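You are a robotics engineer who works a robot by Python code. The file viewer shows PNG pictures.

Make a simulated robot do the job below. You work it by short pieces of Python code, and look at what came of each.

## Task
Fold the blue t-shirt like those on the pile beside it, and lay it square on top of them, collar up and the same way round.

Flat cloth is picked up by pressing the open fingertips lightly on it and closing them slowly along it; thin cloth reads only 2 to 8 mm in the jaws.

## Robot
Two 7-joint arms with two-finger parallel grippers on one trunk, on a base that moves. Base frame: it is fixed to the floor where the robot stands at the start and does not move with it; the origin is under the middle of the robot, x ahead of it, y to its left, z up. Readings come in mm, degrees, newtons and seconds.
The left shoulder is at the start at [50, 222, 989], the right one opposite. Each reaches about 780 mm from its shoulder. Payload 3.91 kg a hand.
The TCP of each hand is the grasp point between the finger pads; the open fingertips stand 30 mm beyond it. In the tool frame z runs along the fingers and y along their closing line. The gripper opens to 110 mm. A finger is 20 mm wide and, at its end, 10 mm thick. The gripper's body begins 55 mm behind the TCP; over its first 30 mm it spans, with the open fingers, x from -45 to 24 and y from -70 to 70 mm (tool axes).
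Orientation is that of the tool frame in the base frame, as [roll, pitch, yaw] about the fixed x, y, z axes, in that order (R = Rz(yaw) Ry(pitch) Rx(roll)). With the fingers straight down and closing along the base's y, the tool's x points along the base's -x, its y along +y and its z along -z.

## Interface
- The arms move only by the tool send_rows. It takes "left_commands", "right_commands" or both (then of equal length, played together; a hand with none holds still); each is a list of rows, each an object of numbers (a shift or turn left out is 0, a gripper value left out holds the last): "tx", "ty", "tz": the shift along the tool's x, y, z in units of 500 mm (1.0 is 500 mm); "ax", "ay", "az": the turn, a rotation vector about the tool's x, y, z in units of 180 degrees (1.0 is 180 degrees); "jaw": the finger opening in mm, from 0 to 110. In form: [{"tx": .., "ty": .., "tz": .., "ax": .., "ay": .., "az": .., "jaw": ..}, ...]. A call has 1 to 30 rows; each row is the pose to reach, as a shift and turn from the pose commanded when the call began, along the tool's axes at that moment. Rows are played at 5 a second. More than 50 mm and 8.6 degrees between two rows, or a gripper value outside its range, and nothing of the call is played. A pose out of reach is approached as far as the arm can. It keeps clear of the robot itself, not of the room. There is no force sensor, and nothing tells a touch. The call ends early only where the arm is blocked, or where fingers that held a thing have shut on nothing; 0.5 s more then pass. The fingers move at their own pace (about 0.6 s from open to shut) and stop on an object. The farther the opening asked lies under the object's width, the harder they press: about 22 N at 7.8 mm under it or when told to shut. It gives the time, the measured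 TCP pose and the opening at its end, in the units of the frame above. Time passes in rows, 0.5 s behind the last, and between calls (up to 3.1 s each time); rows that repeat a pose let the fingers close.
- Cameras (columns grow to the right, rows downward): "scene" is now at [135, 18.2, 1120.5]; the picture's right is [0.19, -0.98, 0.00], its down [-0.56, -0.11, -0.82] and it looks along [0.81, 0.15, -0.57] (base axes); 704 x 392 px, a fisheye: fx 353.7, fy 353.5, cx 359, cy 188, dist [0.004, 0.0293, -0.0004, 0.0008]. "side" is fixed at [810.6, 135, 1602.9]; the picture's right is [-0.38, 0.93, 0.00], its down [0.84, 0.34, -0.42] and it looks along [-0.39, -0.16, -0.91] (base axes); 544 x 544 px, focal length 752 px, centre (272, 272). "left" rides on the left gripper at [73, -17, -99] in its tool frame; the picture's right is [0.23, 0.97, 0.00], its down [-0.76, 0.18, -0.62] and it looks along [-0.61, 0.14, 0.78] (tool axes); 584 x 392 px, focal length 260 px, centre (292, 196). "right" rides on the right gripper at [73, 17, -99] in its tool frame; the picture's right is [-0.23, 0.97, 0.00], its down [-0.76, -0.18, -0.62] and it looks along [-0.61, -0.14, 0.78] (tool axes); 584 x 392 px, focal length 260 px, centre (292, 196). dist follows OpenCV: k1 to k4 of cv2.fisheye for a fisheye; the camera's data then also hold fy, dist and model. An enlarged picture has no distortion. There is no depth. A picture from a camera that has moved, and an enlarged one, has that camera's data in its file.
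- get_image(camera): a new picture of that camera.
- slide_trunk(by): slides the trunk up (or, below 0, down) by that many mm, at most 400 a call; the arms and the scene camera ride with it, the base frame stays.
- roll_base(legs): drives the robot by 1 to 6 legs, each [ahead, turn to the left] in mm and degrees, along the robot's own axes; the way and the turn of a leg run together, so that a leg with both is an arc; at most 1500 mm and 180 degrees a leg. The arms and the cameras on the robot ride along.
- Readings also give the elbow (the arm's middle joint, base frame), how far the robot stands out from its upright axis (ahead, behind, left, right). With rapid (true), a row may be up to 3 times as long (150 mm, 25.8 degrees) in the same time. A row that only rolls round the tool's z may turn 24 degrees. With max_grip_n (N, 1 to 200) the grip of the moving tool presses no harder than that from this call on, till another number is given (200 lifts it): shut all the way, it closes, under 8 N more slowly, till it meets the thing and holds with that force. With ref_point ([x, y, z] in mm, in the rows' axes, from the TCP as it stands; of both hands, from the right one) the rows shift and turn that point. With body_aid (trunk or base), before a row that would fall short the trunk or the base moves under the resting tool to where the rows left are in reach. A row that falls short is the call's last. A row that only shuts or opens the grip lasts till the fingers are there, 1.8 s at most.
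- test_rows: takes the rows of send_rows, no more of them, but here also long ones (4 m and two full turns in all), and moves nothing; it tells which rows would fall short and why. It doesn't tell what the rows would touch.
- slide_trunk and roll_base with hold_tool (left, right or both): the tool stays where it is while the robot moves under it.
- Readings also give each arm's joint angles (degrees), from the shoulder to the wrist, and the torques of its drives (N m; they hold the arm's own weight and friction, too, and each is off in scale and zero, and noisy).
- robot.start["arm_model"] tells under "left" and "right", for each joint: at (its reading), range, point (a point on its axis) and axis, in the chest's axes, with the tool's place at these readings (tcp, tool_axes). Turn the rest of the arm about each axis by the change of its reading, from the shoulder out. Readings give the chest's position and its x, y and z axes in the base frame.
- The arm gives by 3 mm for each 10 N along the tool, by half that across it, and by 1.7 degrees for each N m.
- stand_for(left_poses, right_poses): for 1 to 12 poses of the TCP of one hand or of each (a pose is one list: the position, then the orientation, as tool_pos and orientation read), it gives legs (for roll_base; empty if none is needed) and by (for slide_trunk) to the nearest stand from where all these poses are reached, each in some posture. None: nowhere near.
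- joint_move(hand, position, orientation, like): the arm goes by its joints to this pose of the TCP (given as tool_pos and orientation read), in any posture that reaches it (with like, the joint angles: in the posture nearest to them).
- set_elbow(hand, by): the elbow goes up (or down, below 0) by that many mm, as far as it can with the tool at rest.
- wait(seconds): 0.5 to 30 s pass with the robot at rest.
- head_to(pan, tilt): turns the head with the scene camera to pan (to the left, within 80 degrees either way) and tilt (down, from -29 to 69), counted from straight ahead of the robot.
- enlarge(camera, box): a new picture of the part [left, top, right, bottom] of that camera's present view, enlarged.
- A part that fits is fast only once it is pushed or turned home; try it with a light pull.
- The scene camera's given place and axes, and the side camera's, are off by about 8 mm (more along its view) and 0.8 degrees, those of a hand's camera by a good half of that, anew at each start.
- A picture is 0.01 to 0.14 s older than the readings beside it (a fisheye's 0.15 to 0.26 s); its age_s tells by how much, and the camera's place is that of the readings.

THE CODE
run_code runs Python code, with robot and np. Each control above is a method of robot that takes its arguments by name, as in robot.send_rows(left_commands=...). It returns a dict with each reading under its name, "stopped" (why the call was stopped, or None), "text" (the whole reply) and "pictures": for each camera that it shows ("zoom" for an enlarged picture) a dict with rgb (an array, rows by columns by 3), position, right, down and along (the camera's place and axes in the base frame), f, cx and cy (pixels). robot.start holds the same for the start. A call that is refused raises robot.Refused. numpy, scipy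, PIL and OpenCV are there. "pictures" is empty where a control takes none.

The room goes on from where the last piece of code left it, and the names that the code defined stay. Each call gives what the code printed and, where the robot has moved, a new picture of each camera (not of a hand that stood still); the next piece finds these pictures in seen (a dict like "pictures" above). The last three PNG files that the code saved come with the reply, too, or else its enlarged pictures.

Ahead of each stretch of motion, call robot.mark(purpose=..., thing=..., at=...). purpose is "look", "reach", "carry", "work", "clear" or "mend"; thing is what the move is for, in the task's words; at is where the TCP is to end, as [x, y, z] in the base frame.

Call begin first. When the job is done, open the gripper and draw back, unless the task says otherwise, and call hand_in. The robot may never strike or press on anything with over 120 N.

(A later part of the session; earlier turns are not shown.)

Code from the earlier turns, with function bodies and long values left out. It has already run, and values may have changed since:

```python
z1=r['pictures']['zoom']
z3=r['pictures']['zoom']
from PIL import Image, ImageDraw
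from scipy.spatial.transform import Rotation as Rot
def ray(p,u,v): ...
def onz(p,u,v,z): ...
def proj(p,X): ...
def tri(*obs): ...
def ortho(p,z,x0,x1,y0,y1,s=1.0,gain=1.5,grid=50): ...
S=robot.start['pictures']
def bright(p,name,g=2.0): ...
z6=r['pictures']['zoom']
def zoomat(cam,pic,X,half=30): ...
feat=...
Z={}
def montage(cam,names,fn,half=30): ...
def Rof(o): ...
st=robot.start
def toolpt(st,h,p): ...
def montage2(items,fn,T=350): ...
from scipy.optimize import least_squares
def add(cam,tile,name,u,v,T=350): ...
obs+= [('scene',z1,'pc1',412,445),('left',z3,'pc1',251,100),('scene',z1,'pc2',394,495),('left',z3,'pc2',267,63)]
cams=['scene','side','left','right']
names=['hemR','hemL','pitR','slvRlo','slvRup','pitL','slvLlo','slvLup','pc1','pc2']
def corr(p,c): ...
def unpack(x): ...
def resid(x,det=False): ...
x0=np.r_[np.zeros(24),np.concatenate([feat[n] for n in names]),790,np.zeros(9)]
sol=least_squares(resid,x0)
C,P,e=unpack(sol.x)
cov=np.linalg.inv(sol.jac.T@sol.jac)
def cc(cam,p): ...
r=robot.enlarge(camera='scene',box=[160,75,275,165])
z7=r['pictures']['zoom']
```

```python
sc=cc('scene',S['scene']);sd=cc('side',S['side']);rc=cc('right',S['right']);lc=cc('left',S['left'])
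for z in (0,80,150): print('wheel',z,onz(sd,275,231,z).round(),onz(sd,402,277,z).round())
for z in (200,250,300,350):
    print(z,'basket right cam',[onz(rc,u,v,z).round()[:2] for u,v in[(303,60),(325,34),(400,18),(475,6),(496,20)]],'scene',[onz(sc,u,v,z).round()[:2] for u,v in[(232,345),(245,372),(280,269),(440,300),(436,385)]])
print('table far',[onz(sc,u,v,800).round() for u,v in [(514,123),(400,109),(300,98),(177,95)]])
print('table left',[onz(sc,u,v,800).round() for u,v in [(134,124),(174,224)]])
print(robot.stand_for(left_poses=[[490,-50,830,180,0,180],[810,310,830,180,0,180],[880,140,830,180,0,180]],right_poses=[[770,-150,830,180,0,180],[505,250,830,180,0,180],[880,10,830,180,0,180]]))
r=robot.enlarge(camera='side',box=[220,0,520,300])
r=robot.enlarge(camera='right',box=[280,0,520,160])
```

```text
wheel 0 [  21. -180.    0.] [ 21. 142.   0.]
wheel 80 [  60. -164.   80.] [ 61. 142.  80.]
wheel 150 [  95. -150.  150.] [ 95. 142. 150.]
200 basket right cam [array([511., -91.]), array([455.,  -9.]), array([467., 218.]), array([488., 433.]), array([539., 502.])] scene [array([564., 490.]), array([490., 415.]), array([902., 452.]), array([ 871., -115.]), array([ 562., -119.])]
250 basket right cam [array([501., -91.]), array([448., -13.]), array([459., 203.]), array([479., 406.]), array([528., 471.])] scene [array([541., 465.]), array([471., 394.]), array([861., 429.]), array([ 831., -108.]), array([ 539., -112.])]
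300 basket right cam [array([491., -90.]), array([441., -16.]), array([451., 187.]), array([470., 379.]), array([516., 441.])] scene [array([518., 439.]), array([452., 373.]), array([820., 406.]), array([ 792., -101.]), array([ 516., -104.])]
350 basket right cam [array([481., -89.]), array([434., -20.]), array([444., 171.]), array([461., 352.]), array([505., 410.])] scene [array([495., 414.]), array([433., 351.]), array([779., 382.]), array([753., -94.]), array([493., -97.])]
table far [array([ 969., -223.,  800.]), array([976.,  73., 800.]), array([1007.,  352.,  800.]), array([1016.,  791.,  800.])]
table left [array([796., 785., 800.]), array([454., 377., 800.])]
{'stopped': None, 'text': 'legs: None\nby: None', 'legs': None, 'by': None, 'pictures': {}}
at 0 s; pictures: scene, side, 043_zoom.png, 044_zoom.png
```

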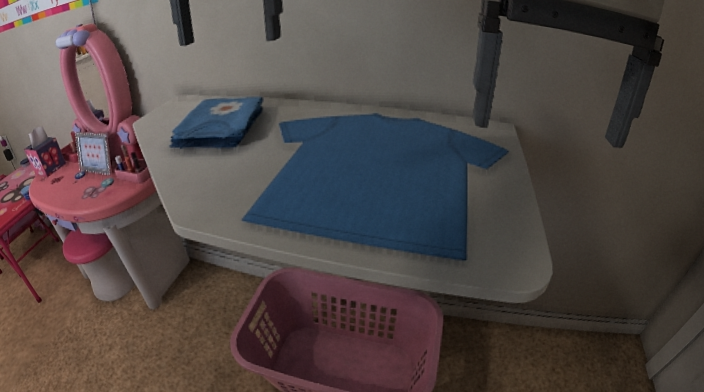

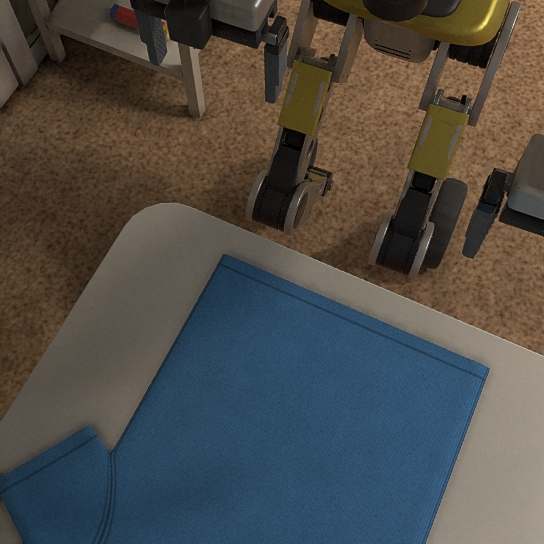

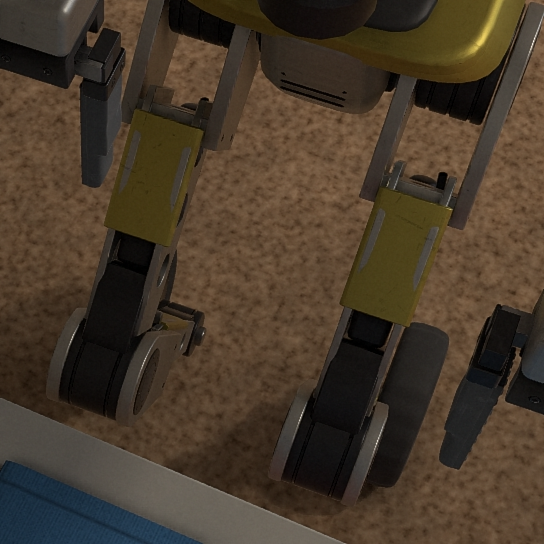

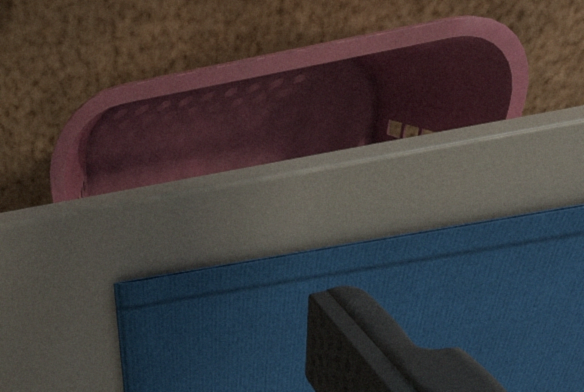

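```python
AM=robot.start['arm_model']
def fk(h,q,full=False):
    m=AM[h];R=np.eye(3);t=np.zeros(3);pts=[]
    for i in range(7):
        a=np.array(m['axis'][i]);a=a/np.linalg.norm(a);p=np.array(m['point'][i])
        pts.append(R@p+t)
        Ri=Rot.from_rotvec(a*np.radians(q[i]-m['at'][i])).as_matrix()
        t=R@(p-Ri@p)+t;R=R@Ri
    T=np.array(m['tool_axes']).T
    return (R@np.array(m['tcp'])+t,R@T,pts) if full else (R@np.array(m['tcp'])+t,R@T)
def ik(h,p,R,base=(0,0,0),cz=989,q0=None,tries=1):
    Rb=Rot.from_euler('z',base[2],degrees=True).as_matrix()
    pl=Rb.T@(np.array(p,float)-[base[0],base[1],cz]);Rl=Rb.T@R
    rg=np.array(AM[h]['range']);lo,hi=rg[:,0]+3,rg[:,1]-3
    best=None
    for k in range(tries):
        qq=np.array(AM[h]['at'] if q0 is None else q0,float) if k==0 else np.random.uniform(lo,hi)
        qq=np.clip(qq,lo+.01,hi-.01)
        def f(q):
            a,B=fk(h,q);return np.r_[a-pl,Rot.from_matrix(B@Rl.T).as_rotvec()*300,(q-qq)*0.01]
        s=least_squares(f,qq,bounds=(lo,hi),max_nfev=60);er=np.linalg.norm(s.fun[:6])
        if best is None or er<best[1]-.1:best=(s.x,er)
        if best[1]<.5:break
    return best
for h in AM:
    _,_,pts=fk(h,AM[h]['at'],True);print(h,np.linalg.norm(pts[3]-pts[1]),np.linalg.norm(pts[5]-pts[3]))
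R0=np.diag([-1.,1,-1])
def RZ(a):return Rot.from_euler('z',a,degrees=True).as_matrix()
def RY(a):return Rot.from_euler('y',a,degrees=True).as_matrix()
def RX(a):return Rot.from_euler('x',a,degrees=True).as_matrix()
def eul(R):return list(Rot.from_matrix(R).as_euler('xyz',degrees=True).round(2))
for x in (700,750,800,850,880):
    print(x,robot.stand_for(right_poses=[[x,-150,830,180,0,180]])['text'].replace('\n',' '), '|',robot.stand_for(left_poses=[[x,140,830]+eul(RY(-30)@R0)])['text'].replace('\n',' '))
print(robot.stand_for(left_poses=[[490,-50,830,180,0,180]],right_poses=[[770,-150,830,180,0,180]])['text'])
print(robot.stand_for(left_poses=[[800,310,830,180,0,180]],right_poses=[[505,250,830,180,0,180]])['text'])
for z in (600,700,800,900):print(z,'pelvis',onz(sd,430,42,z).round(),onz(sd,480,44,z).round(),onz(sd,395,20,z).round())
```

```text
left 298.2472296602267 288.7787215152806
right 298.2486378845677 288.69868375176213
700 legs: [[0.0, -26.6], [167.7, 0.0], [0.0, 41.6]] by: 0.0 | legs: [[0.0, -26.6], [167.7, 0.0], [0.0, 26.6]] by: 0.0
750 legs: [[0.0, -26.6], [167.7, 0.0], [0.0, 56.6]] by: 0.0 | legs: [[0.0, -26.6], [167.7, 0.0], [0.0, 26.6]] by: 0.0
800 legs: [[0.0, -26.6], [167.7, 0.0], [0.0, 86.6]] by: 0.0 | legs: [[0.0, -26.6], [167.7, 0.0], [0.0, 11.6]] by: 0.0
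850 legs: [[0.0, -26.6], [167.7, 0.0], [0.0, 86.6]] by: 0.0 | legs: [[0.0, -26.6], [167.7, 0.0], [0.0, -3.4]] by: 0.0
880 legs: [[0.0, -51.3], [480.2, 0.0], [0.0, 111.3]] by: 0.0 | legs: [[0.0, -26.6], [167.7, 0.0], [0.0, -3.4]] by: 0.0
legs: [[0.0, -26.6], [167.7, 0.0], [0.0, 56.6]]
by: 0.0
legs: [[0.0, 56.3], [270.4, 0.0], [0.0, -86.3]]
by: 0.0
600 pelvis [-125.   47.  600.] [-153.  128.  600.] [-149.  -24.  600.]
700 pelvis [-32.  57. 700.] [-57. 129. 700.] [-53.  -8. 700.]
800 pelvis [ 61.  66. 800.] [ 39. 130. 800.] [ 42.   9. 800.]
900 pelvis [154.  75. 900.] [135. 132. 900.] [137.  25. 900.]
at 0 s; pictures: scene, side
```

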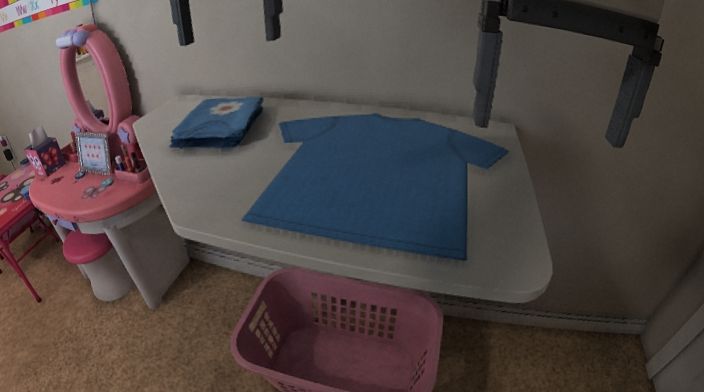

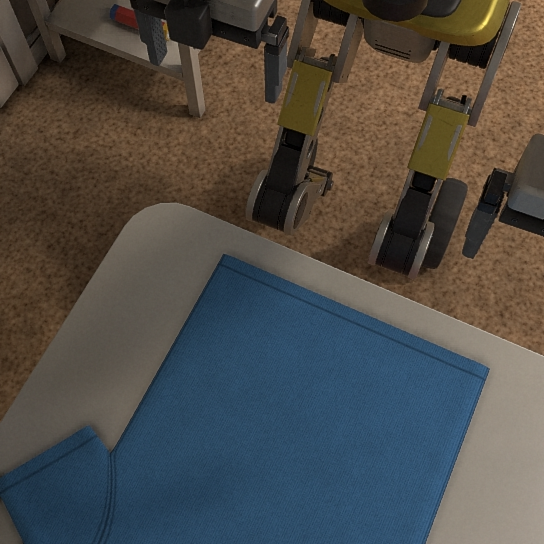

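```python
O=np.array([477.,100,0]);HD=-3.3;RS=RZ(HD);ZT=800.
def W(u,v,z):return O+RS@np.array([u,v,z],float)
def toS(X):return RS.T@(np.array(X,float)-O)
def ori(roll=0,pitch=0,yaw=0):
    # roll>0: hand leans to +v (fingers point to -v); pitch>0 fingers point ahead
    return RS@RZ(yaw)@RX(-roll)@RY(-pitch)@R0
print((RS.T@ori(45,0))[:,2],(RS.T@ori(0,30))[:,2])
def skel(h,q,base,cz):
    p,R,pts=fk(h,q,True);Rb=RZ(base[2]);t=np.array([base[0],base[1],cz])
    L=[pts[1],pts[3],pts[5],p]
    out=[np.linspace(L[i],L[i+1],12) for i in range(3)]
    out.append(np.array([p+R@np.array(a) for a in([0,45,-70],[0,-45,-70],[60,0,-99])]))
    return np.vstack(out)@Rb.T+t
def evalpair(pl,Rl,pr,Rr,base,cz,ql=None,qr=None):
    ql,el=ik('left',pl,Rl,base,cz,ql,3);qr,er=ik('right',pr,Rr,base,cz,qr,3)
    A=skel('left',ql,base,cz);B=skel('right',qr,base,cz)
    return ql,qr,round(el,1),round(er,1),round(np.linalg.norm(A[:,None]-B[None],axis=2).min())
def tcp(tip,R):return tip-30*R[:,2]
for ub,cz in((-245,989),(-225,1060)):
  b=W(ub,0,0);base=(b[0],b[1],HD);print('base',base,cz)
  for opt,(ps,ph,rs) in {'same':(20,0,30),'opp':(35,0,40)}.items():
    ql=qr=None
    for f,(vh,zh,vs,zs) in zip((0,.5,1),((-124,800,-202,800),(-88,840,-88,905),(-57,817,21,822))):
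        Rh=ori(45*f,ph);Rs=ori(rs*f,ps)
        H=(tcp(W(18,vh,zh),Rh),Rh);Sl=(tcp(W(312,vs,zs),Rs),Rs)
        a=evalpair(*(H+Sl if opt=='same' else Sl+H),base,cz,ql,qr);ql,qr=a[:2]
        print(opt,f,a[2:],ql.round(),qr.round())
  for pit in(0,5,10):
    R=ori(0,pit)@RZ(90);R2=ori(0,pit)@RZ(-90)
    a=evalpair(tcp(W(405,62,803),R),R,tcp(W(405,-62,803),R2),R2,base,cz);print('shoulder',pit,a[2:],a[0].round(),a[1].round(),R[:,0].round(1))
```

```text
[ 3.02727348e-19 -7.07106781e-01 -7.07106781e-01] [ 5.00000000e-01  4.44675384e-19 -8.66025404e-01]
base (np.float64(232.4062549295631), np.float64(114.10318660509398), -3.3) 989
same 0 (np.float64(0.0), np.float64(0.0), 187) [ 124.  -13. -108.  100.  -57.   62.  -81.] [ 116.   37. -124.   93.  -86.   59. -127.]
same 0.5 (np.float64(0.0), np.float64(0.0), 197) [ 126.   11. -107.  123.  -69.   42.  -76.] [ 119.   12. -112.   76.  -83.   85. -123.]
same 1 (np.float64(0.0), np.float64(0.0), 158) [ 108.   33. -111.  138. -105.   28.  -66.] [ 106.  -19. -119.   47.  -87.   92. -124.]
opp 0 (np.float64(28.6), np.float64(0.0), 133) [  88.  -20.  -90.   54. -126.   78. -103.] [ 126.   38. -117.  140.  -74.   67.  -88.]
opp 0.5 (np.float64(0.0), np.float64(0.0), 154) [  92.    7.  -76.   84. -120.   78.  -98.] [ 130.   11. -110.  124.  -57.   84.  -83.]
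opp 1 (np.float64(0.0), np.float64(0.0), 166) [  72.   37.  -72.  104. -124.   53.  -97.] [ 124.  -14. -116.  106.  -53.   97.  -81.]
shoulder 0 (np.float64(29.6), np.float64(29.6), 137) [ 90. -17.  27.   8. 153.  94. 103.] [ 90. -16.  21.   8. -21. -94. -76.] [0.1 1.  0. ]
shoulder 5 (np.float64(13.9), np.float64(13.9), 130) [  95.  -12. -111.    8.  -69.   85.  109.] [ 93. -12. -83.   8.  83. -87. -71.] [ 0.1  1.  -0. ]
shoulder 10 (np.float64(0.0), np.float64(0.0), 124) [  96.   -8. -112.   17.  110.  -80.  -66.] [ 93.  -7. -86.  17. -97.  84. 115.] [ 0.1  1.  -0. ]
base (np.float64(252.37309126184365), np.float64(112.95190606590263), -3.3) 1060
same 0 (np.float64(0.0), np.float64(0.0), 196) [ 118.  -19. -114.  102.  -66.   54.  -73.] [ 109.   39. -126.   98.  -97.   53. -118.]
same 0.5 (np.float64(0.0), np.float64(0.0), 197) [ 120.    4. -115.  127.  -90.   35.  -59.] [ 114.   14. -115.   86.  -89.   80. -114.]
same 1 (np.float64(0.0), np.float64(0.0), 190) [  93.   32. -115.  138. -132.   32.  -54.] [  99.  -18. -121.   53.  -92.   88. -115.]
opp 0 (np.float64(25.5), np.float64(11.2), 126) [  77.  -20.  -90.   56. -137.   77.  -99.] [ 121.   29. -130.  141.  -89.   55.  -78.]
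opp 0.5 (np.float64(0.0), np.float64(0.0), 157) [  80.    9.  -76.   91. -132.   79.  -94.] [ 123.    4. -118.  128.  -66.   74.  -74.]
opp 1 (np.float64(0.0), np.float64(0.0), 166) [  60.   37.  -72.  106. -135.   48.  -95.] [ 115.  -19. -122.  106.  -58.   90.  -74.]
shoulder 0 (np.float64(180.7), np.float64(13.4), 140) [ 114.    4. -144.   90.  -95.   34. -169.] [  85.  -12.  -67.    8. -114.   87.  109.] [0.1 1.  0. ]
shoulder 5 (np.float64(0.0), np.float64(0.0), 124) [ 78. -11. -36.  19.  31. -90. -69.] [ 78. -20.  25.  18. 150.  90. 101.] [ 0.1  1.  -0. ]
shoulder 10 (np.float64(0.0), np.float64(4.2), 126) [  93.    1. -113.   38.  104.  -71.  -54.] [ 68. -20.  10.  36. 161.  94. 101.] [ 0.1  1.  -0. ]
at 0 s; pictures: none, as the robot has not moved
```

```python
def arcs(legs,s=(0,2.2,0.2)):
    x,y,h=s
    for a,t in legs:
        for i in range(100):
            hh=np.radians(h+t*(i+.5)/100);x+=a/100*np.cos(hh);y+=a/100*np.sin(hh)
        h+=t
    return np.array([x,y,h])
b=W(-238,0,0);goal=np.array([b[0],b[1],HD])
s=least_squares(lambda p:arcs([[p[0],p[1]],[p[0],p[2]]])-goal,[130,50,-53]).x
legs=[[float(s[0]),float(s[1])],[float(s[0]),float(s[2])]];print(legs,goal)
robot.mark(purpose='reach',thing='blue t-shirt',at=[750,330,1096])
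r=robot.roll_base(legs=legs);print(r['text'])
r=robot.head_to(pan=0,tilt=52);print(r['text']);last=r
```

```text
[[136.90048901757817, 51.294173511960906], [136.90048901757817, -54.79417351196091]] [239.39464765 113.70023842  -3.3       ]
t: 8.2
left_tool_pos: [492.7, 539.9, 1096.5]
left_orientation: [179.9, 0.2, -152.4]
left_width: 110.0
left_joint angles: [139.7, 23.9, -128.3, 54.3, -46.9, 106.0, -158.9]
left_joint torques: [13.58, -2.5, 3.71, -3.96, -0.07, -0.32, 0.11]
left_elbow: [223.0, 494.0, 1193.0]
right_tool_pos: [553.8, 191.8, 1059.5]
right_orientation: [179.9, 0.0, -152.4]
right_width: 110.0
right_joint angles: [138.6, 24.9, -106.0, 87.8, -46.9, 98.4, -120.1]
right_joint torques: [10.27, 0.05, 4.55, -3.47, 0.05, 0.03, 0.02]
right_elbow: [527.0, -90.0, 1194.0]
trunk travel left (down, up): [-231.0, 252.0]
robot x, y, heading: [162.9, 87.7, 27.3]
stands out: [540.0, 290.0, 400.0, 400.0]
chest position: [162.8, 91.7, 988.8]
chest axes: [[0.8861, 0.4635, 0.0], [-0.4635, 0.8861, 0.0], [0.0, 0.0, 1.0]]
head pan, tilt: [10.8, 34.8]
stopped in leg 2: the robot was blocked (the scanner: something stands in the base's way); the commanded pose is now the measured one
t: 9.4
left_tool_pos: [492.7, 539.8, 1096.5]
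left_orientation: [179.9, 0.2, -152.4]
left_width: 110.0
left_joint angles: [139.7, 23.9, -128.3, 54.3, -46.9, 106.0, -158.9]
left_joint torques: [13.8, -2.61, 3.64, -4.01, -0.12, -0.28, 0.14]
left_elbow: [223.0, 494.0, 1193.0]
right_tool_pos: [553.9, 191.8, 1059.5]
right_orientation: [179.9, 0.0, -152.4]
right_width: 110.0
right_joint angles: [138.6, 24.9, -106.0, 87.8, -46.9, 98.4, -120.1]
right_joint torques: [10.09, 0.07, 4.56, -3.29, 0.04, 0.06, 0.03]
right_elbow: [527.0, -90.0, 1194.0]
trunk travel left (down, up): [-231.0, 252.0]
robot x, y, heading: [162.9, 87.7, 27.3]
stands out: [540.0, 290.0, 400.0, 400.0]
chest position: [162.8, 91.7, 988.8]
chest axes: [[0.8861, 0.4635, 0.0], [-0.4635, 0.8861, 0.0], [0.0, 0.0, 1.0]]
head pan, tilt: [-0.1, 51.9]
at 9 s; pictures: scene, right, left, side
```

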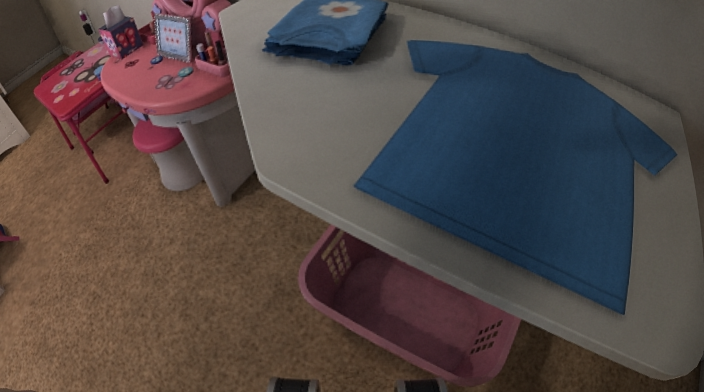

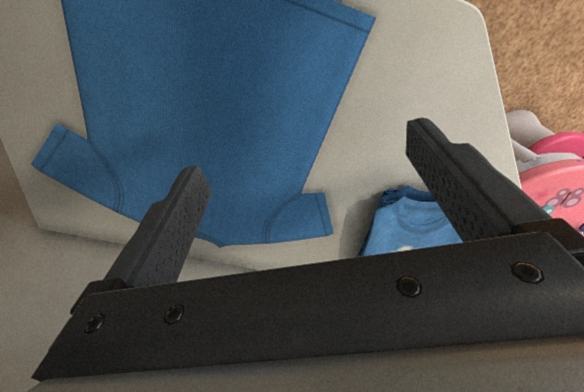

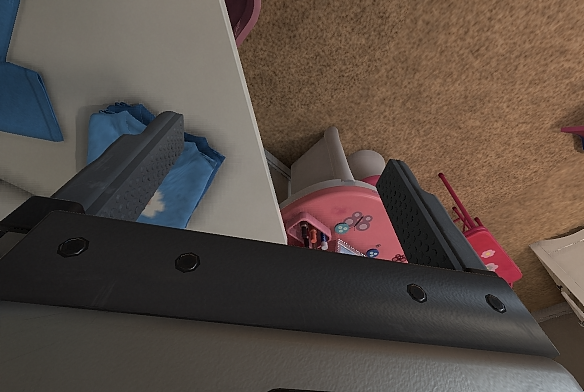

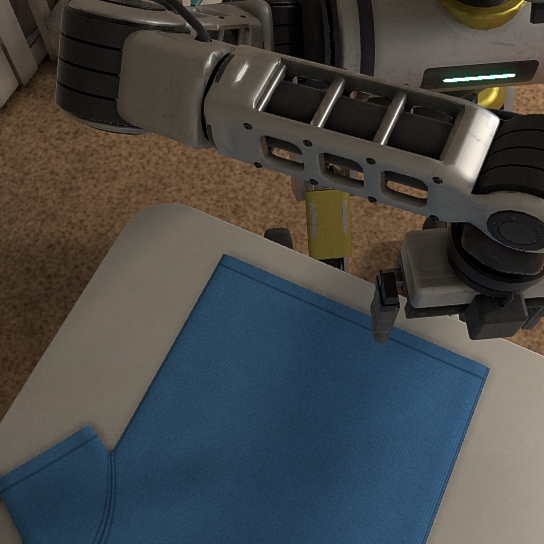

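```python
s2=cc('scene',seen['scene']);S2=dict(seen)
print(s2['position'],s2['along'])
print('hem check',onz(s2,625,314,803).round(),onz(s2,355,186,803).round(),onz(s2,676,155,803).round(),onz(s2,408,41,803).round())
for z in (200,250,300,350):
    print(z,'rim',[onz(s2,u,v,z).round()[:2] for u,v in[(299,280),(310,305),(390,352),(470,387),(500,370)]],'knee',onz(s2,293,379,z).round(),onz(s2,420,380,z).round())
for pose in ([300,-200],[300,100],[400,100],[500,100],[600,100],[650,100],[700,100],[750,100],[800,100],[830,100]):
    print(pose,robot.stand_for(left_poses=[[pose[0],pose[1]+200,830,180,0,180]],right_poses=[[pose[0],pose[1]-200,830,180,0,180]])['text'].replace('\n',' '))
r=robot.enlarge(camera='side',box=[230,130,430,330])
```

```text
[ 273.09378382  147.23513736 1112.03703593] [ 0.54511618  0.28575603 -0.78812113]
hem check [468. -66. 803.] [487. 265. 803.] [ 794. -174.  803.] [827. 338. 803.]
200 rim [array([537., 474.]), array([489., 409.]), array([473., 163.]), array([473., -63.]), array([ 545., -123.])] knee [294. 343. 200.] [439.  62. 200.]
250 rim [array([523., 457.]), array([477., 394.]), array([462., 162.]), array([462., -52.]), array([ 530., -108.])] knee [293. 332. 250.] [430.  67. 250.]
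300 rim [array([508., 439.]), array([465., 380.]), array([451., 161.]), array([451., -40.]), array([515., -94.])] knee [291. 321. 300.] [421.  72. 300.]
350 rim [array([494., 421.]), array([453., 366.]), array([440., 160.]), array([440., -29.]), array([500., -79.])] knee [290. 310. 350.] [412.  76. 350.]
[300, -200] legs: [[-75.0, 0.0]] by: 100.0
[300, 100] legs: [[0.0, -45.0], [-106.1, 0.0], [0.0, 45.0]] by: -200.0
[400, 100] legs: [] by: -200.0
[500, 100] legs: [] by: -100.0
[600, 100] legs: [] by: 0.0
[650, 100] legs: [[0.0, -90.0], [-75.0, 0.0], [0.0, 60.0]] by: 0.0
[700, 100] legs: [[0.0, -90.0], [-75.0, 0.0], [0.0, 60.0]] by: 0.0
[750, 100] legs: None by: None
[800, 100] legs: None by: None
[830, 100] legs: None by: None
at 9 s; pictures: scene, side, 072_zoom.png
```

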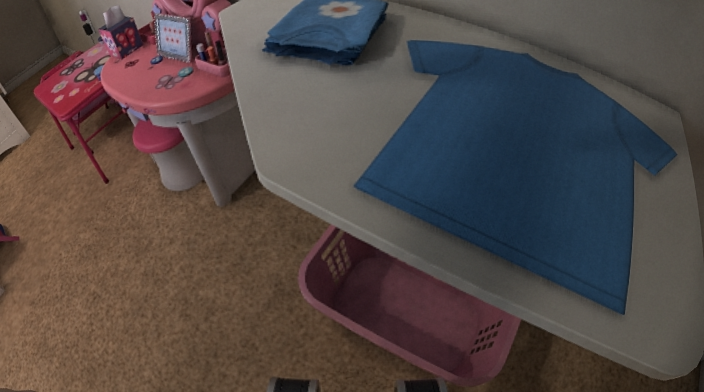

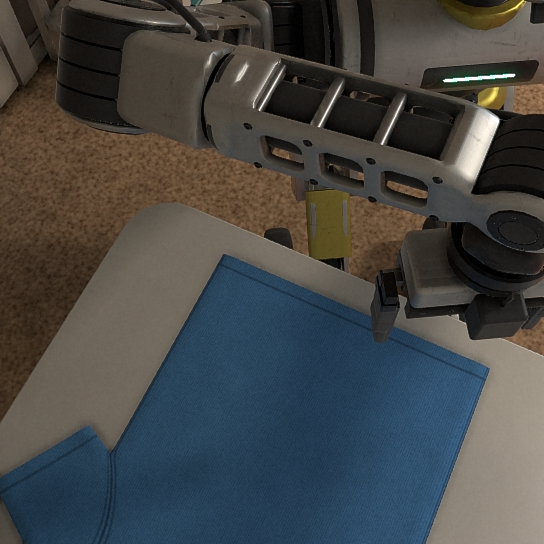

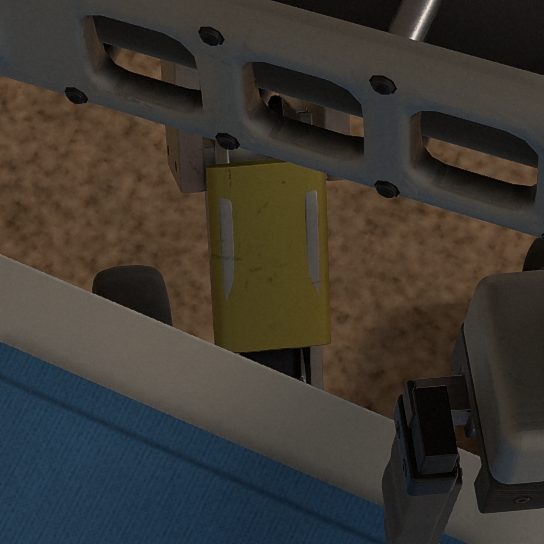

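```python
robot.mark(purpose='reach',thing='blue t-shirt',at=[750,320,1166])
r=robot.slide_trunk(by=70);print(r['stopped'],r['chest position'],r['robot x, y, heading'],r['stands out'])
p=robot.get_image(camera='scene')['pictures']['scene'];Image.fromarray(p['rgb']).save('a.png')
print(robot.stand_for(left_poses=[[750,300,830,180,0,180]],right_poses=[[750,-100,830,180,0,180]])['text'])
```

```text
None [163.0, 91.8, 1058.7] [162.9, 87.7, 27.3] [540.0, 290.0, 400.0, 400.0]
legs: None
by: None
at 11 s; pictures: scene, right, left, side, a.png
```

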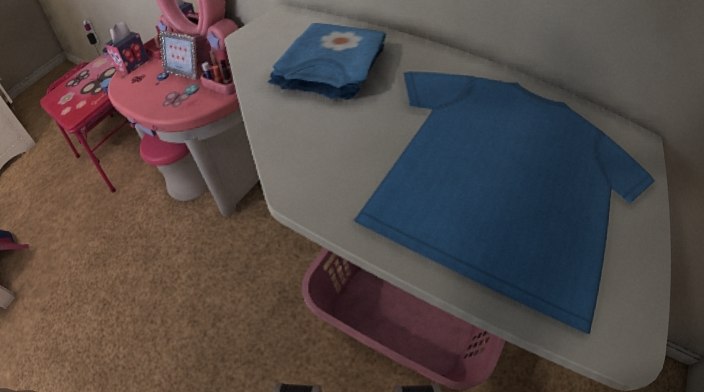

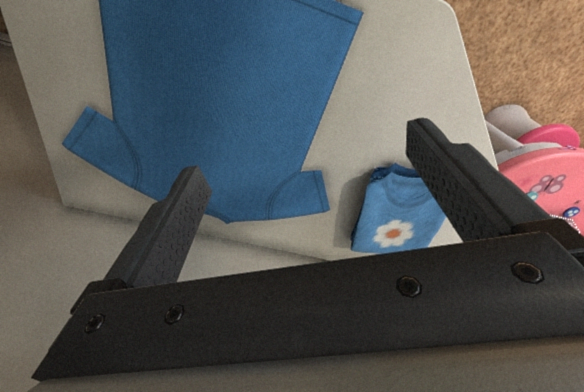

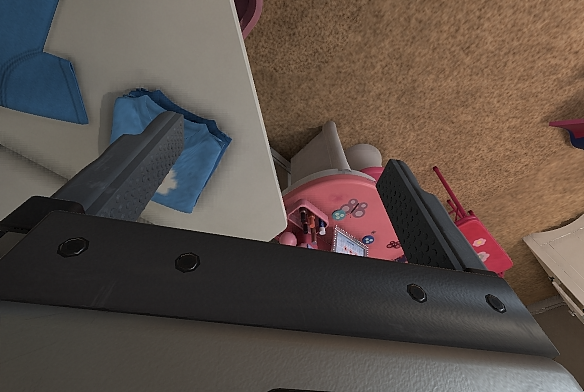

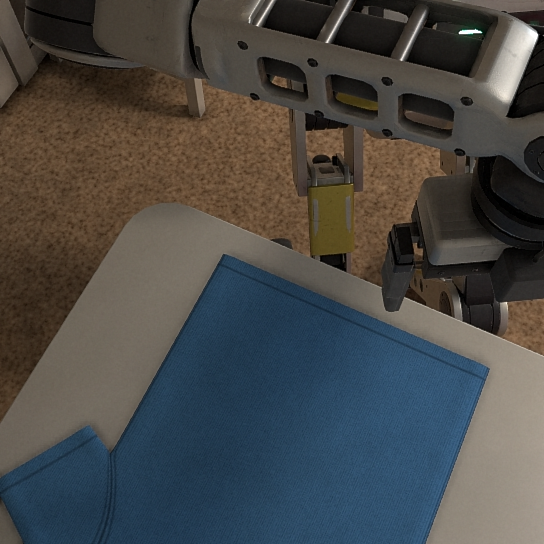

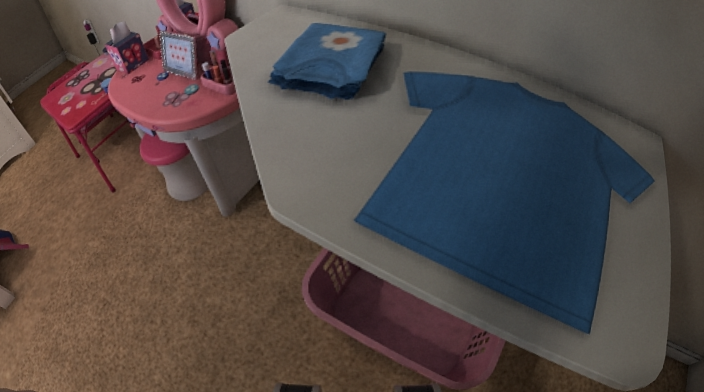

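```python
S3=dict(seen);s3=cc('scene',S3['scene'])
print('knee',tri((s3,296,385),(sd,483,312)))
print('hem check',onz(s3,590,333,803).round(),onz(s3,354,220,803).round())
pz_s=robot.enlarge(camera='scene',box=[262,0,392,120])['pictures']['zoom']
pz_r=robot.enlarge(camera='right',box=[335,155,465,260])['pictures']['zoom']
pz_l=robot.enlarge(camera='left',box=[95,80,255,220])['pictures']['zoom']
```

```text
knee (array([281.5, 278.9, 509.9]), array([1.5, 1.5]))
hem check [468. -65. 803.] [486. 266. 803.]
at 11 s; pictures: 078_zoom.png, 079_zoom.png, 080_zoom.png
```

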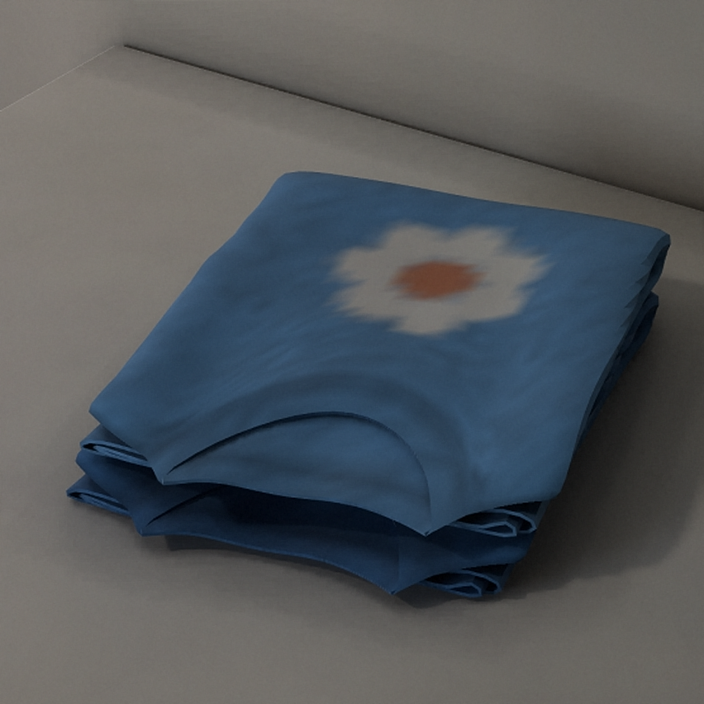

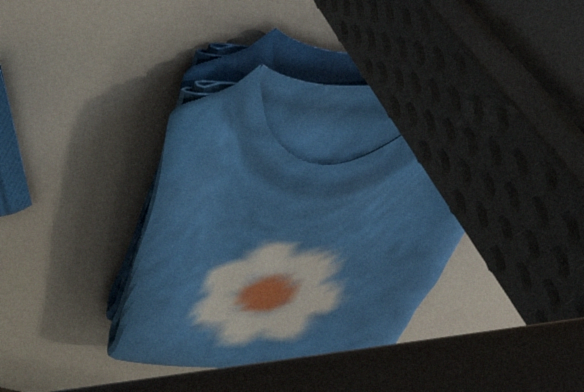

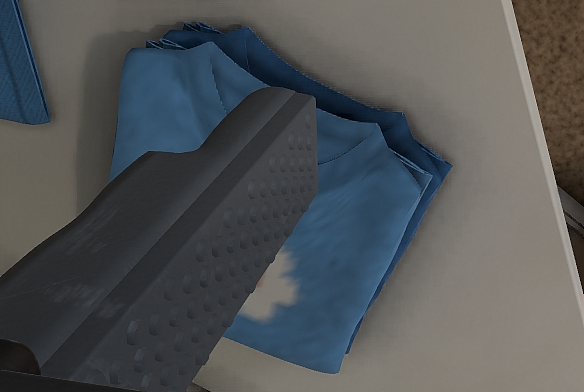

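```python
a,b_,c,d=cc('scene',pz_s),cc('right',pz_r),cc('left',pz_l),cc('scene',z1)
print('collar R',tri((a,426,536),(b_,262,64),(c,212,42),(d,412,445)))
print('collar L',tri((a,162,483),(c,378,123),(d,191,443)))
print('shoulder R',tri((a,558,494),(b_,172,110),(c,131,48),(d,515,408)))
print('shoulder L',tri((a,89,411),(c,421,193),(d,127,404)))
print('hem L top',tri((a,81,443),(c,432,176),(d,121,432)))
print('hem L low',tri((a,67,494),(c,452,165),(d,114,475)))
print('flower',tri((a,436,279),(b_,267,293),(d,415,306)))
print('far R',tri((a,668,238),(b_,109,352),(d,594,264)))
print('far L',tri((a,284,175),(c,339,372),(d,290,260)))
ortho(c,842,640,960,330,650,2.5,1.5,grid=20).save('a.png')
ortho(b_,842,640,960,330,650,2.5,1.5,grid=20).save('b.png')
robot.mark(purpose='reach',thing='blue t-shirt',at=[730,320,1166])
r=robot.roll_base(legs=[[60,-30.6]]);print(r['text']);last=r
```

```text
collar R (array([692.7, 406.5, 828.6]), array([1.7, 0.9, 1.2, 0.3]))
collar L (array([674.3, 503.2, 829. ]), array([1. , 0.6, 0.7]))
shoulder R (array([724.9, 372.8, 834.7]), array([0.3, 0.9, 0.9, 1.1]))
shoulder L (array([695.2, 548.7, 833.8]), array([2.4, 1.7, 1.3]))
hem L top (array([686.1, 548.6, 824.5]), array([1.2, 0.8, 0.9]))
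hem L low (array([681.9, 557.1, 803.4]), array([1.6, 0.9, 1.1]))
flower (array([833.7, 482.8, 833.3]), array([1.2, 0.6, 0.7]))
far R (array([902.6, 412.7, 836. ]), array([1.8, 0.6, 1.3]))
far L (array([875.7, 581.4, 835.4]), array([1.8, 0.6, 1.8]))
t: 13.2
left_tool_pos: [499.2, 536.1, 1166.1]
left_orientation: [179.9, 0.2, -153.1]
left_width: 110.0
left_joint angles: [139.7, 24.0, -128.3, 54.4, -46.9, 106.0, -158.9]
left_joint torques: [13.65, -2.58, 3.75, -3.95, -0.09, -0.27, 0.17]
left_elbow: [229.0, 494.0, 1263.0]
right_tool_pos: [556.2, 187.0, 1129.3]
right_orientation: [179.9, 0.0, -153.2]
right_width: 110.0
right_joint angles: [138.6, 24.9, -106.0, 87.8, -46.9, 98.4, -120.1]
right_joint torques: [10.37, 0.08, 4.51, -3.49, 0.04, 0.07, 0.04]
right_elbow: [525.0, -95.0, 1263.0]
trunk travel left (down, up): [-301.0, 182.0]
robot x, y, heading: [164.6, 90.3, 26.9]
stands out: [540.0, 290.0, 400.0, 400.0]
chest position: [163.7, 92.2, 1058.7]
chest axes: [[0.8921, 0.4518, 0.0], [-0.4518, 0.8921, 0.0], [0.0, 0.0, 1.0]]
head pan, tilt: [-0.1, 52.0]
stopped in leg 1: the robot was blocked (the scanner: something stands in the base's way); the commanded pose is now the measured one
at 13 s; pictures: scene, right, left, side, a.png, b.png
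```

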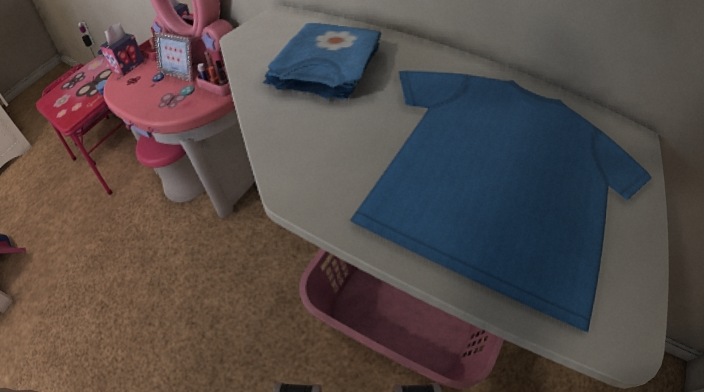

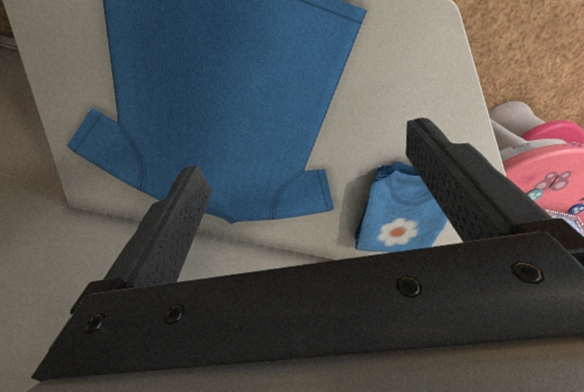

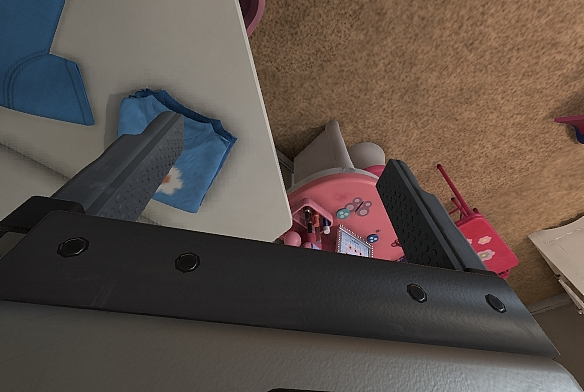

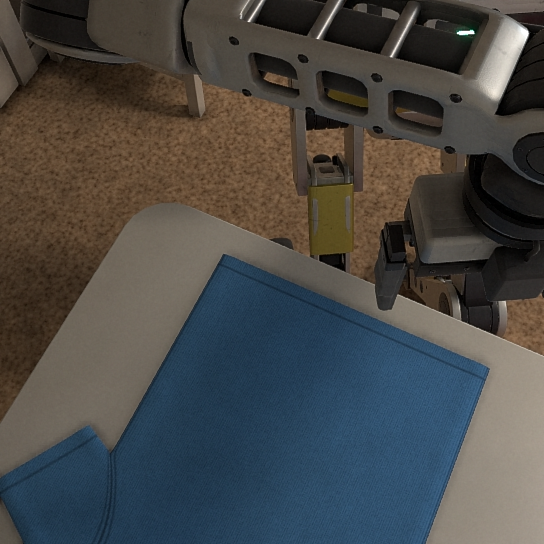

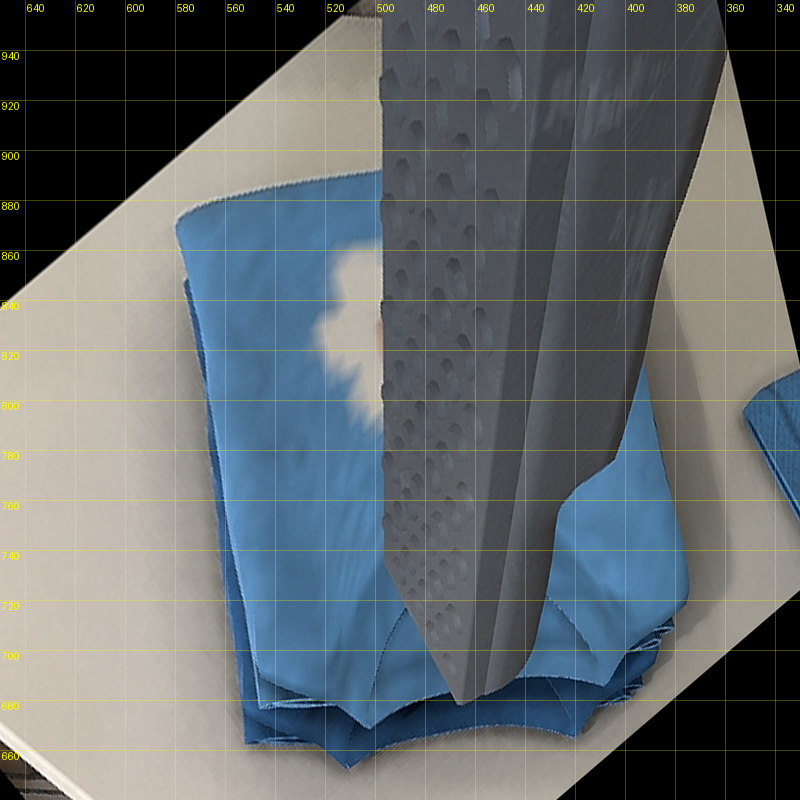

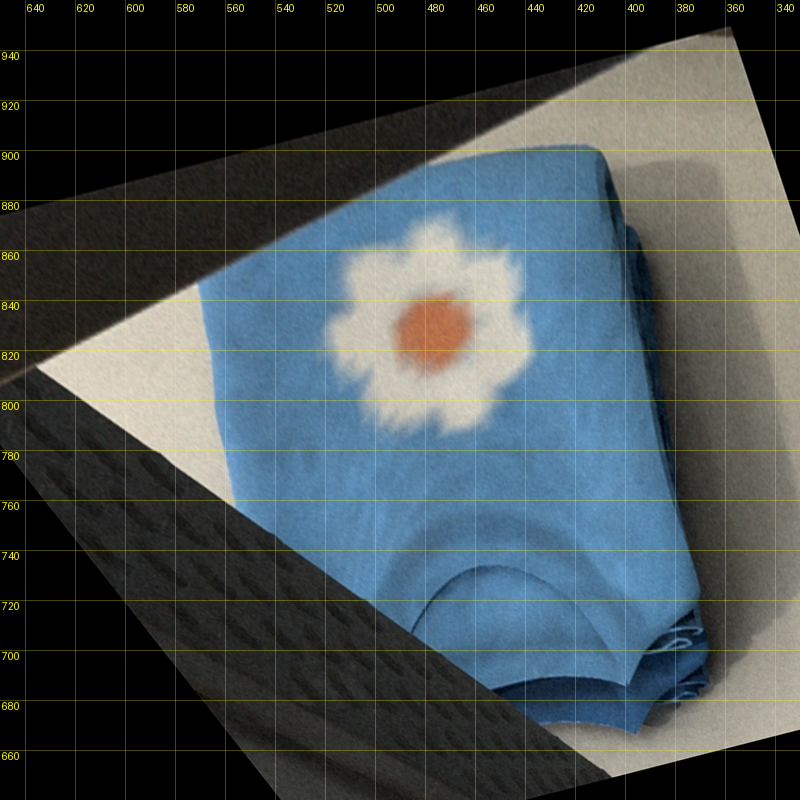

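```python
from scipy.spatial.transform import Slerp
from scipy.interpolate import CubicSpline,PchipInterpolator
cmd={}
def sync(r):
    for h in('left','right'):cmd[h]=(np.array(r[h+'_tool_pos'],float),Rof(r[h+'_orientation']))
sync(last)
def rows(h,path):
    p0,Rr=cmd[h];out=[]
    for p,R,j in path:
        t=Rr.T@(np.array(p)-p0)/500;a=Rot.from_matrix(Rr.T@R).as_rotvec()/np.pi
        d=dict(tx=t[0],ty=t[1],tz=t[2],ax=a[0],ay=a[1],az=a[2]);d={k:float(v) for k,v in d.items()}
        if j is not None:d['jaw']=float(j)
        out.append(d)
    return out
def steps(h,path):
    P_=[cmd[h]]+[(p,R) for p,R,j in path]
    return round(max(np.linalg.norm(P_[i+1][0]-P_[i][0]) for i in range(len(path))),1),round(max(np.degrees(Rot.from_matrix(P_[i][1].T@P_[i+1][1]).magnitude()) for i in range(len(path))),1)
def kw(L,Rr):
    k={}
    if L:k['left_commands']=rows('left',L)
    if Rr:k['right_commands']=rows('right',Rr)
    return k
def test(L=None,Rr=None):
    print('steps',[steps(h,p) for h,p in(('left',L),('right',Rr)) if p],len(L or Rr));print(robot.test_rows(**kw(L,Rr))['text'])
def show(r):
    for h in('left','right'):
        p=np.array(r[h+'_tool_pos']);R=Rof(r[h+'_orientation'])
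        print(h,'tipS',toS(p+30*R[:,2]).round(1),'err',(p-cmd[h][0]).round(1),round(np.degrees(Rot.from_matrix(R.T@cmd[h][1]).magnitude()),1),'w',r[h+'_width'],'q',np.round(r[h+'_joint angles']),'tq',r[h+'_joint torques'])
    print('t',r['t'],'chest',r['chest position'],r['robot x, y, heading'],'stopped',r['stopped'])
def go(L=None,Rr=None,**k):
    global last
    r=robot.send_rows(**kw(L,Rr),**k);last=r
    if L:cmd['left']=L[-1][:2]
    if Rr:cmd['right']=Rr[-1][:2]
    show(r)
    if r['stopped'] or 'short' in r['text']:print(r['text'][-600:]);sync(r)
    return r
def ease(n,a=0.25):
    t=np.linspace(0,1,2001);v=np.minimum(1,np.minimum(t,1-t)/a+0.08);s=np.cumsum(v);s=(s-s[0])/(s[-1]-s[0])
    return np.interp(np.arange(1,n+1)/n,t,s)
def spline(h,wps,n,jaw=None,start=None,tw=None):
    # wps: list of (tcp,R); passes smoothly through them
    K=[start or cmd[h]]+list(wps);Pp=np.array([k[0] for k in K]);Rs=Rot.from_matrix(np.array([k[1] for k in K]))
    if tw is None:
        d=[max(np.linalg.norm(Pp[i+1]-Pp[i]),np.degrees((Rs[i].inv()*Rs[i+1]).magnitude())*5.5,1) for i in range(len(K)-1)]
        tw=np.r_[0,np.cumsum(d)]/sum(d)
    f=PchipInterpolator(tw,Pp);g=Slerp(tw,Rs);s=np.clip(ease(n),0,1)
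    return [(f(x),g(x).as_matrix(),jaw) for x in s]
def TP(u,v,z,R):return (tcp(W(u,v,z),R),R)
Rh=ori(0,0);Rs_=ori(0,10)
L=spline('left',[TP(18,-60,930,Rh),TP(18,-141,830,Rh)],22,32)
Rr=spline('right',[TP(290,-190,930,Rs_),TP(314,-219,830,Rs_)],22,34)
test(L,Rr)
base=(163.7,92.2,26.86);ql=last['left_joint angles'];qr=last['right_joint angles']
for i in range(0,22,3):
    a=evalpair(L[i][0],L[i][1],Rr[i][0],Rr[i][1],base,1058.7,ql,qr);ql,qr=a[:2];print(i,a[2:],ql.round(),qr.round())
for f,(vh,zh,vs,zs) in zip((0,.5,1),((-124,800,-202,800),(-88,835,-88,900),(-53,817,24,822))):
    A=TP(18,vh,zh,ori(45*f,0));B=TP(312,vs,zs,ori(35*f,10))
    a=evalpair(*A,*B,base,1058.7,ql,qr);ql,qr=a[:2];print(f,a[2:],ql.round(),qr.round())
```

```text
steps [(np.float64(41.3), np.float64(2.2)), (np.float64(33.4), np.float64(2.3))] 22
left hand would fall short: row 17, 18, 19, 20, 21, 22 (row 17: the arm would meet the robot's body; short by 31.0 mm and 1.0 degrees; no clear posture reaches the last pose from here; it does with the tool turned by [-30.0, 2.0, 0.0] degrees about the base axes; with body_aid the robot looks for a place from which the rows are in reach)
0 (np.float64(0.0), np.float64(0.0), 270) [ 140.   24. -128.   56.  -47.  105. -158.] [ 139.   26. -106.   88.  -47.   99. -120.]
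3 (np.float64(0.0), np.float64(0.0), 253) [ 144.   23. -125.   68.  -43.  101. -149.] [ 140.   35. -109.   92.  -51.  100. -122.]
6 (np.float64(0.0), np.float64(0.0), 235) [ 146.   16. -120.   81.  -38.   92. -139.] [ 141.   48. -114.   97.  -59.  101. -125.]
9 (np.float64(0.0), np.float64(0.0), 233) [ 144.    6. -114.   87.  -35.   82. -131.] [ 140.   60. -119.   98.  -69.   99. -129.]
12 (np.float64(0.0), np.float64(0.0), 223) [ 142.   -8. -111.   87.  -34.   74. -127.] [ 138.   68. -123.   98.  -78.   95. -131.]
15 (np.float64(1.8), np.float64(0.0), 183) [ 114.  -20.  -90.   80.  -66.   86. -111.] [ 134.   74. -127.   97.  -86.   88. -130.]
18 (np.float64(57.1), np.float64(0.0), 177) [  97.  -20.  -90.   87.  -83.   82. -103.] [ 127.   76. -131.   94.  -89.   78. -134.]
21 (np.float64(76.5), np.float64(0.0), 189) [  87.  -20.  -90.   88.  -94.   83. -102.] [ 123.   76. -133.   92.  -90.   73. -135.]
0 (np.float64(61.9), np.float64(0.0), 210) [  78.  -20.  -90.   87. -102.   87. -103.] [ 119.   73. -134.   93.  -90.   67. -132.]
0.5 (np.float64(0.0), np.float64(0.0), 211) [  75.  -13.  -81.   89.  -98.   80. -110.] [ 121.   43. -130.   83.  -83.   87. -120.]
1 (np.float64(0.0), np.float64(0.0), 188) [  59.    4.  -75.   97.  -94.   67. -127.] [  99.   10. -130.   47.  -82.   94. -121.]
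at 13 s; pictures: scene, side
```

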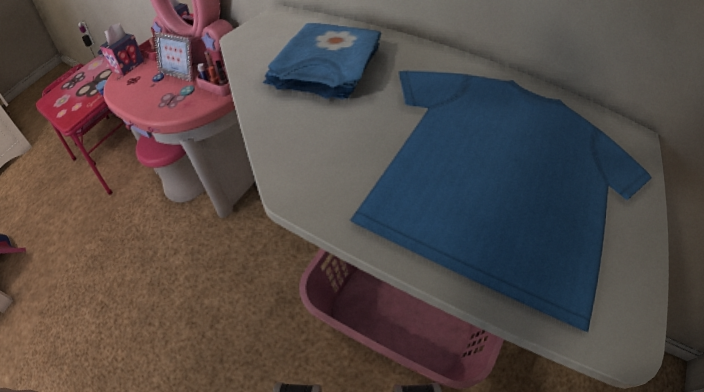

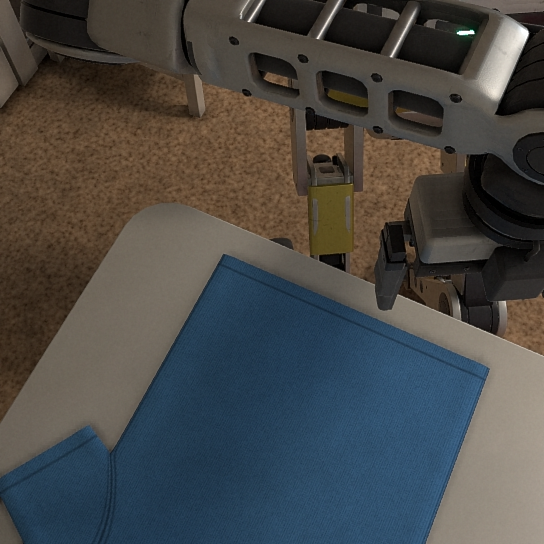

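```python
for hd in(-3.3,4,10):
  for ps,rs in((15,25),(25,30),(30,35)):
    base=(163.7,92.2,hd);ql=[125,-5,-108,95,-57,62,-81];qr=[116,37,-124,93,-86,59,-127];out=[]
    for f,(vh,zh,vs,zs) in zip((0,.5,1),((-141,800,-219,800),(-88,835,-88,900),(-53,817,24,822))):
        A=TP(18,vh,zh,ori(45*f,0));B=TP(312,vs,zs,ori(rs*f,ps))
        a=evalpair(*A,*B,base,1058.7,ql,qr);ql,qr=a[:2];out.append((float(a[2]),float(a[3]),a[4],int(ql[1]),int(qr[1]),int(qr[3])))
    print(hd,ps,rs,out)
```

```text
-3.3 15 25 [(0.0, 0.0, 189, -13, 24, 62), (0.0, 0.0, 192, 13, -2, 43), (0.0, 47.5, 134, 34, -19, 28)]
-3.3 25 30 [(0.0, 0.0, 183, -13, 28, 76), (0.0, 0.0, 184, 13, 3, 60), (0.0, 34.2, 115, 34, -19, 33)]
-3.3 30 35 [(0.0, 0.0, 177, -13, 30, 81), (0.0, 0.0, 171, 13, 2, 65), (0.0, 32.9, 101, 34, -19, 36)]
4 15 25 [(0.0, 0.0, 202, -19, 36, 73), (0.0, 0.0, 207, 7, 10, 58), (0.0, 17.3, 126, 28, -19, 16)]
4 25 30 [(0.0, 0.0, 188, -19, 39, 85), (0.0, 0.0, 189, 7, 12, 71), (0.0, 2.4, 111, 28, -19, 22)]
4 30 35 [(0.0, 0.0, 182, -19, 41, 90), (0.0, 0.0, 180, 7, 14, 76), (0.0, 0.4, 101, 28, -19, 26)]
10 15 25 [(1.7, 0.0, 206, -19, 46, 81), (0.0, 0.0, 207, 5, 20, 68), (0.0, 0.0, 148, 24, -14, 22)]
10 25 30 [(1.7, 0.0, 189, -19, 49, 91), (0.0, 0.0, 189, 5, 23, 79), (0.0, 0.0, 158, 24, -9, 41)]
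10 30 35 [(1.7, 0.0, 182, -19, 52, 96), (0.0, 0.0, 181, 5, 24, 84), (0.0, 0.0, 145, 24, -9, 44)]
at 13 s; pictures: none, as the robot has not moved
```

```python
robot.mark(purpose='reach',thing='blue t-shirt, right side',at=[625,405,1166])
r=robot.roll_base(legs=[[0,-18.5]]);last=r;sync(r);show(r)
Rh=ori(0,0);Rs_=ori(0,18)
L=spline('left',[TP(18,-70,930,Rh),TP(18,-141,830,Rh)],20,32)
Rr=spline('right',[TP(295,-200,930,Rs_),TP(318,-219,832,Rs_)],20,34)
test(L,Rr)
```

```text
left tipS [ 128.6  314.1 1135.9] err [0. 0. 0.] 0.0 w 110.0 q [ 140.   24. -128.   54.  -47.  106. -159.] tq [13.87, -2.41, 3.9, -3.56, -0.02, -0.32, 0.08]
right tipS [  91.   -37.7 1099.3] err [0. 0. 0.] 0.0 w 110.0 q [ 138.   25. -106.   88.  -47.   98. -120.] tq [9.93, -0.33, 4.59, -3.64, 0.04, 0.1, 0.08]
t 14.7 chest [163.7, 92.4, 1058.7] [165.4, 92.2, 8.3] stopped None
steps [(np.float64(38.9), np.float64(0.9)), (np.float64(28.8), np.float64(1.8))] 20
every row is in reach
at 15 s; pictures: scene, right, left, side
```

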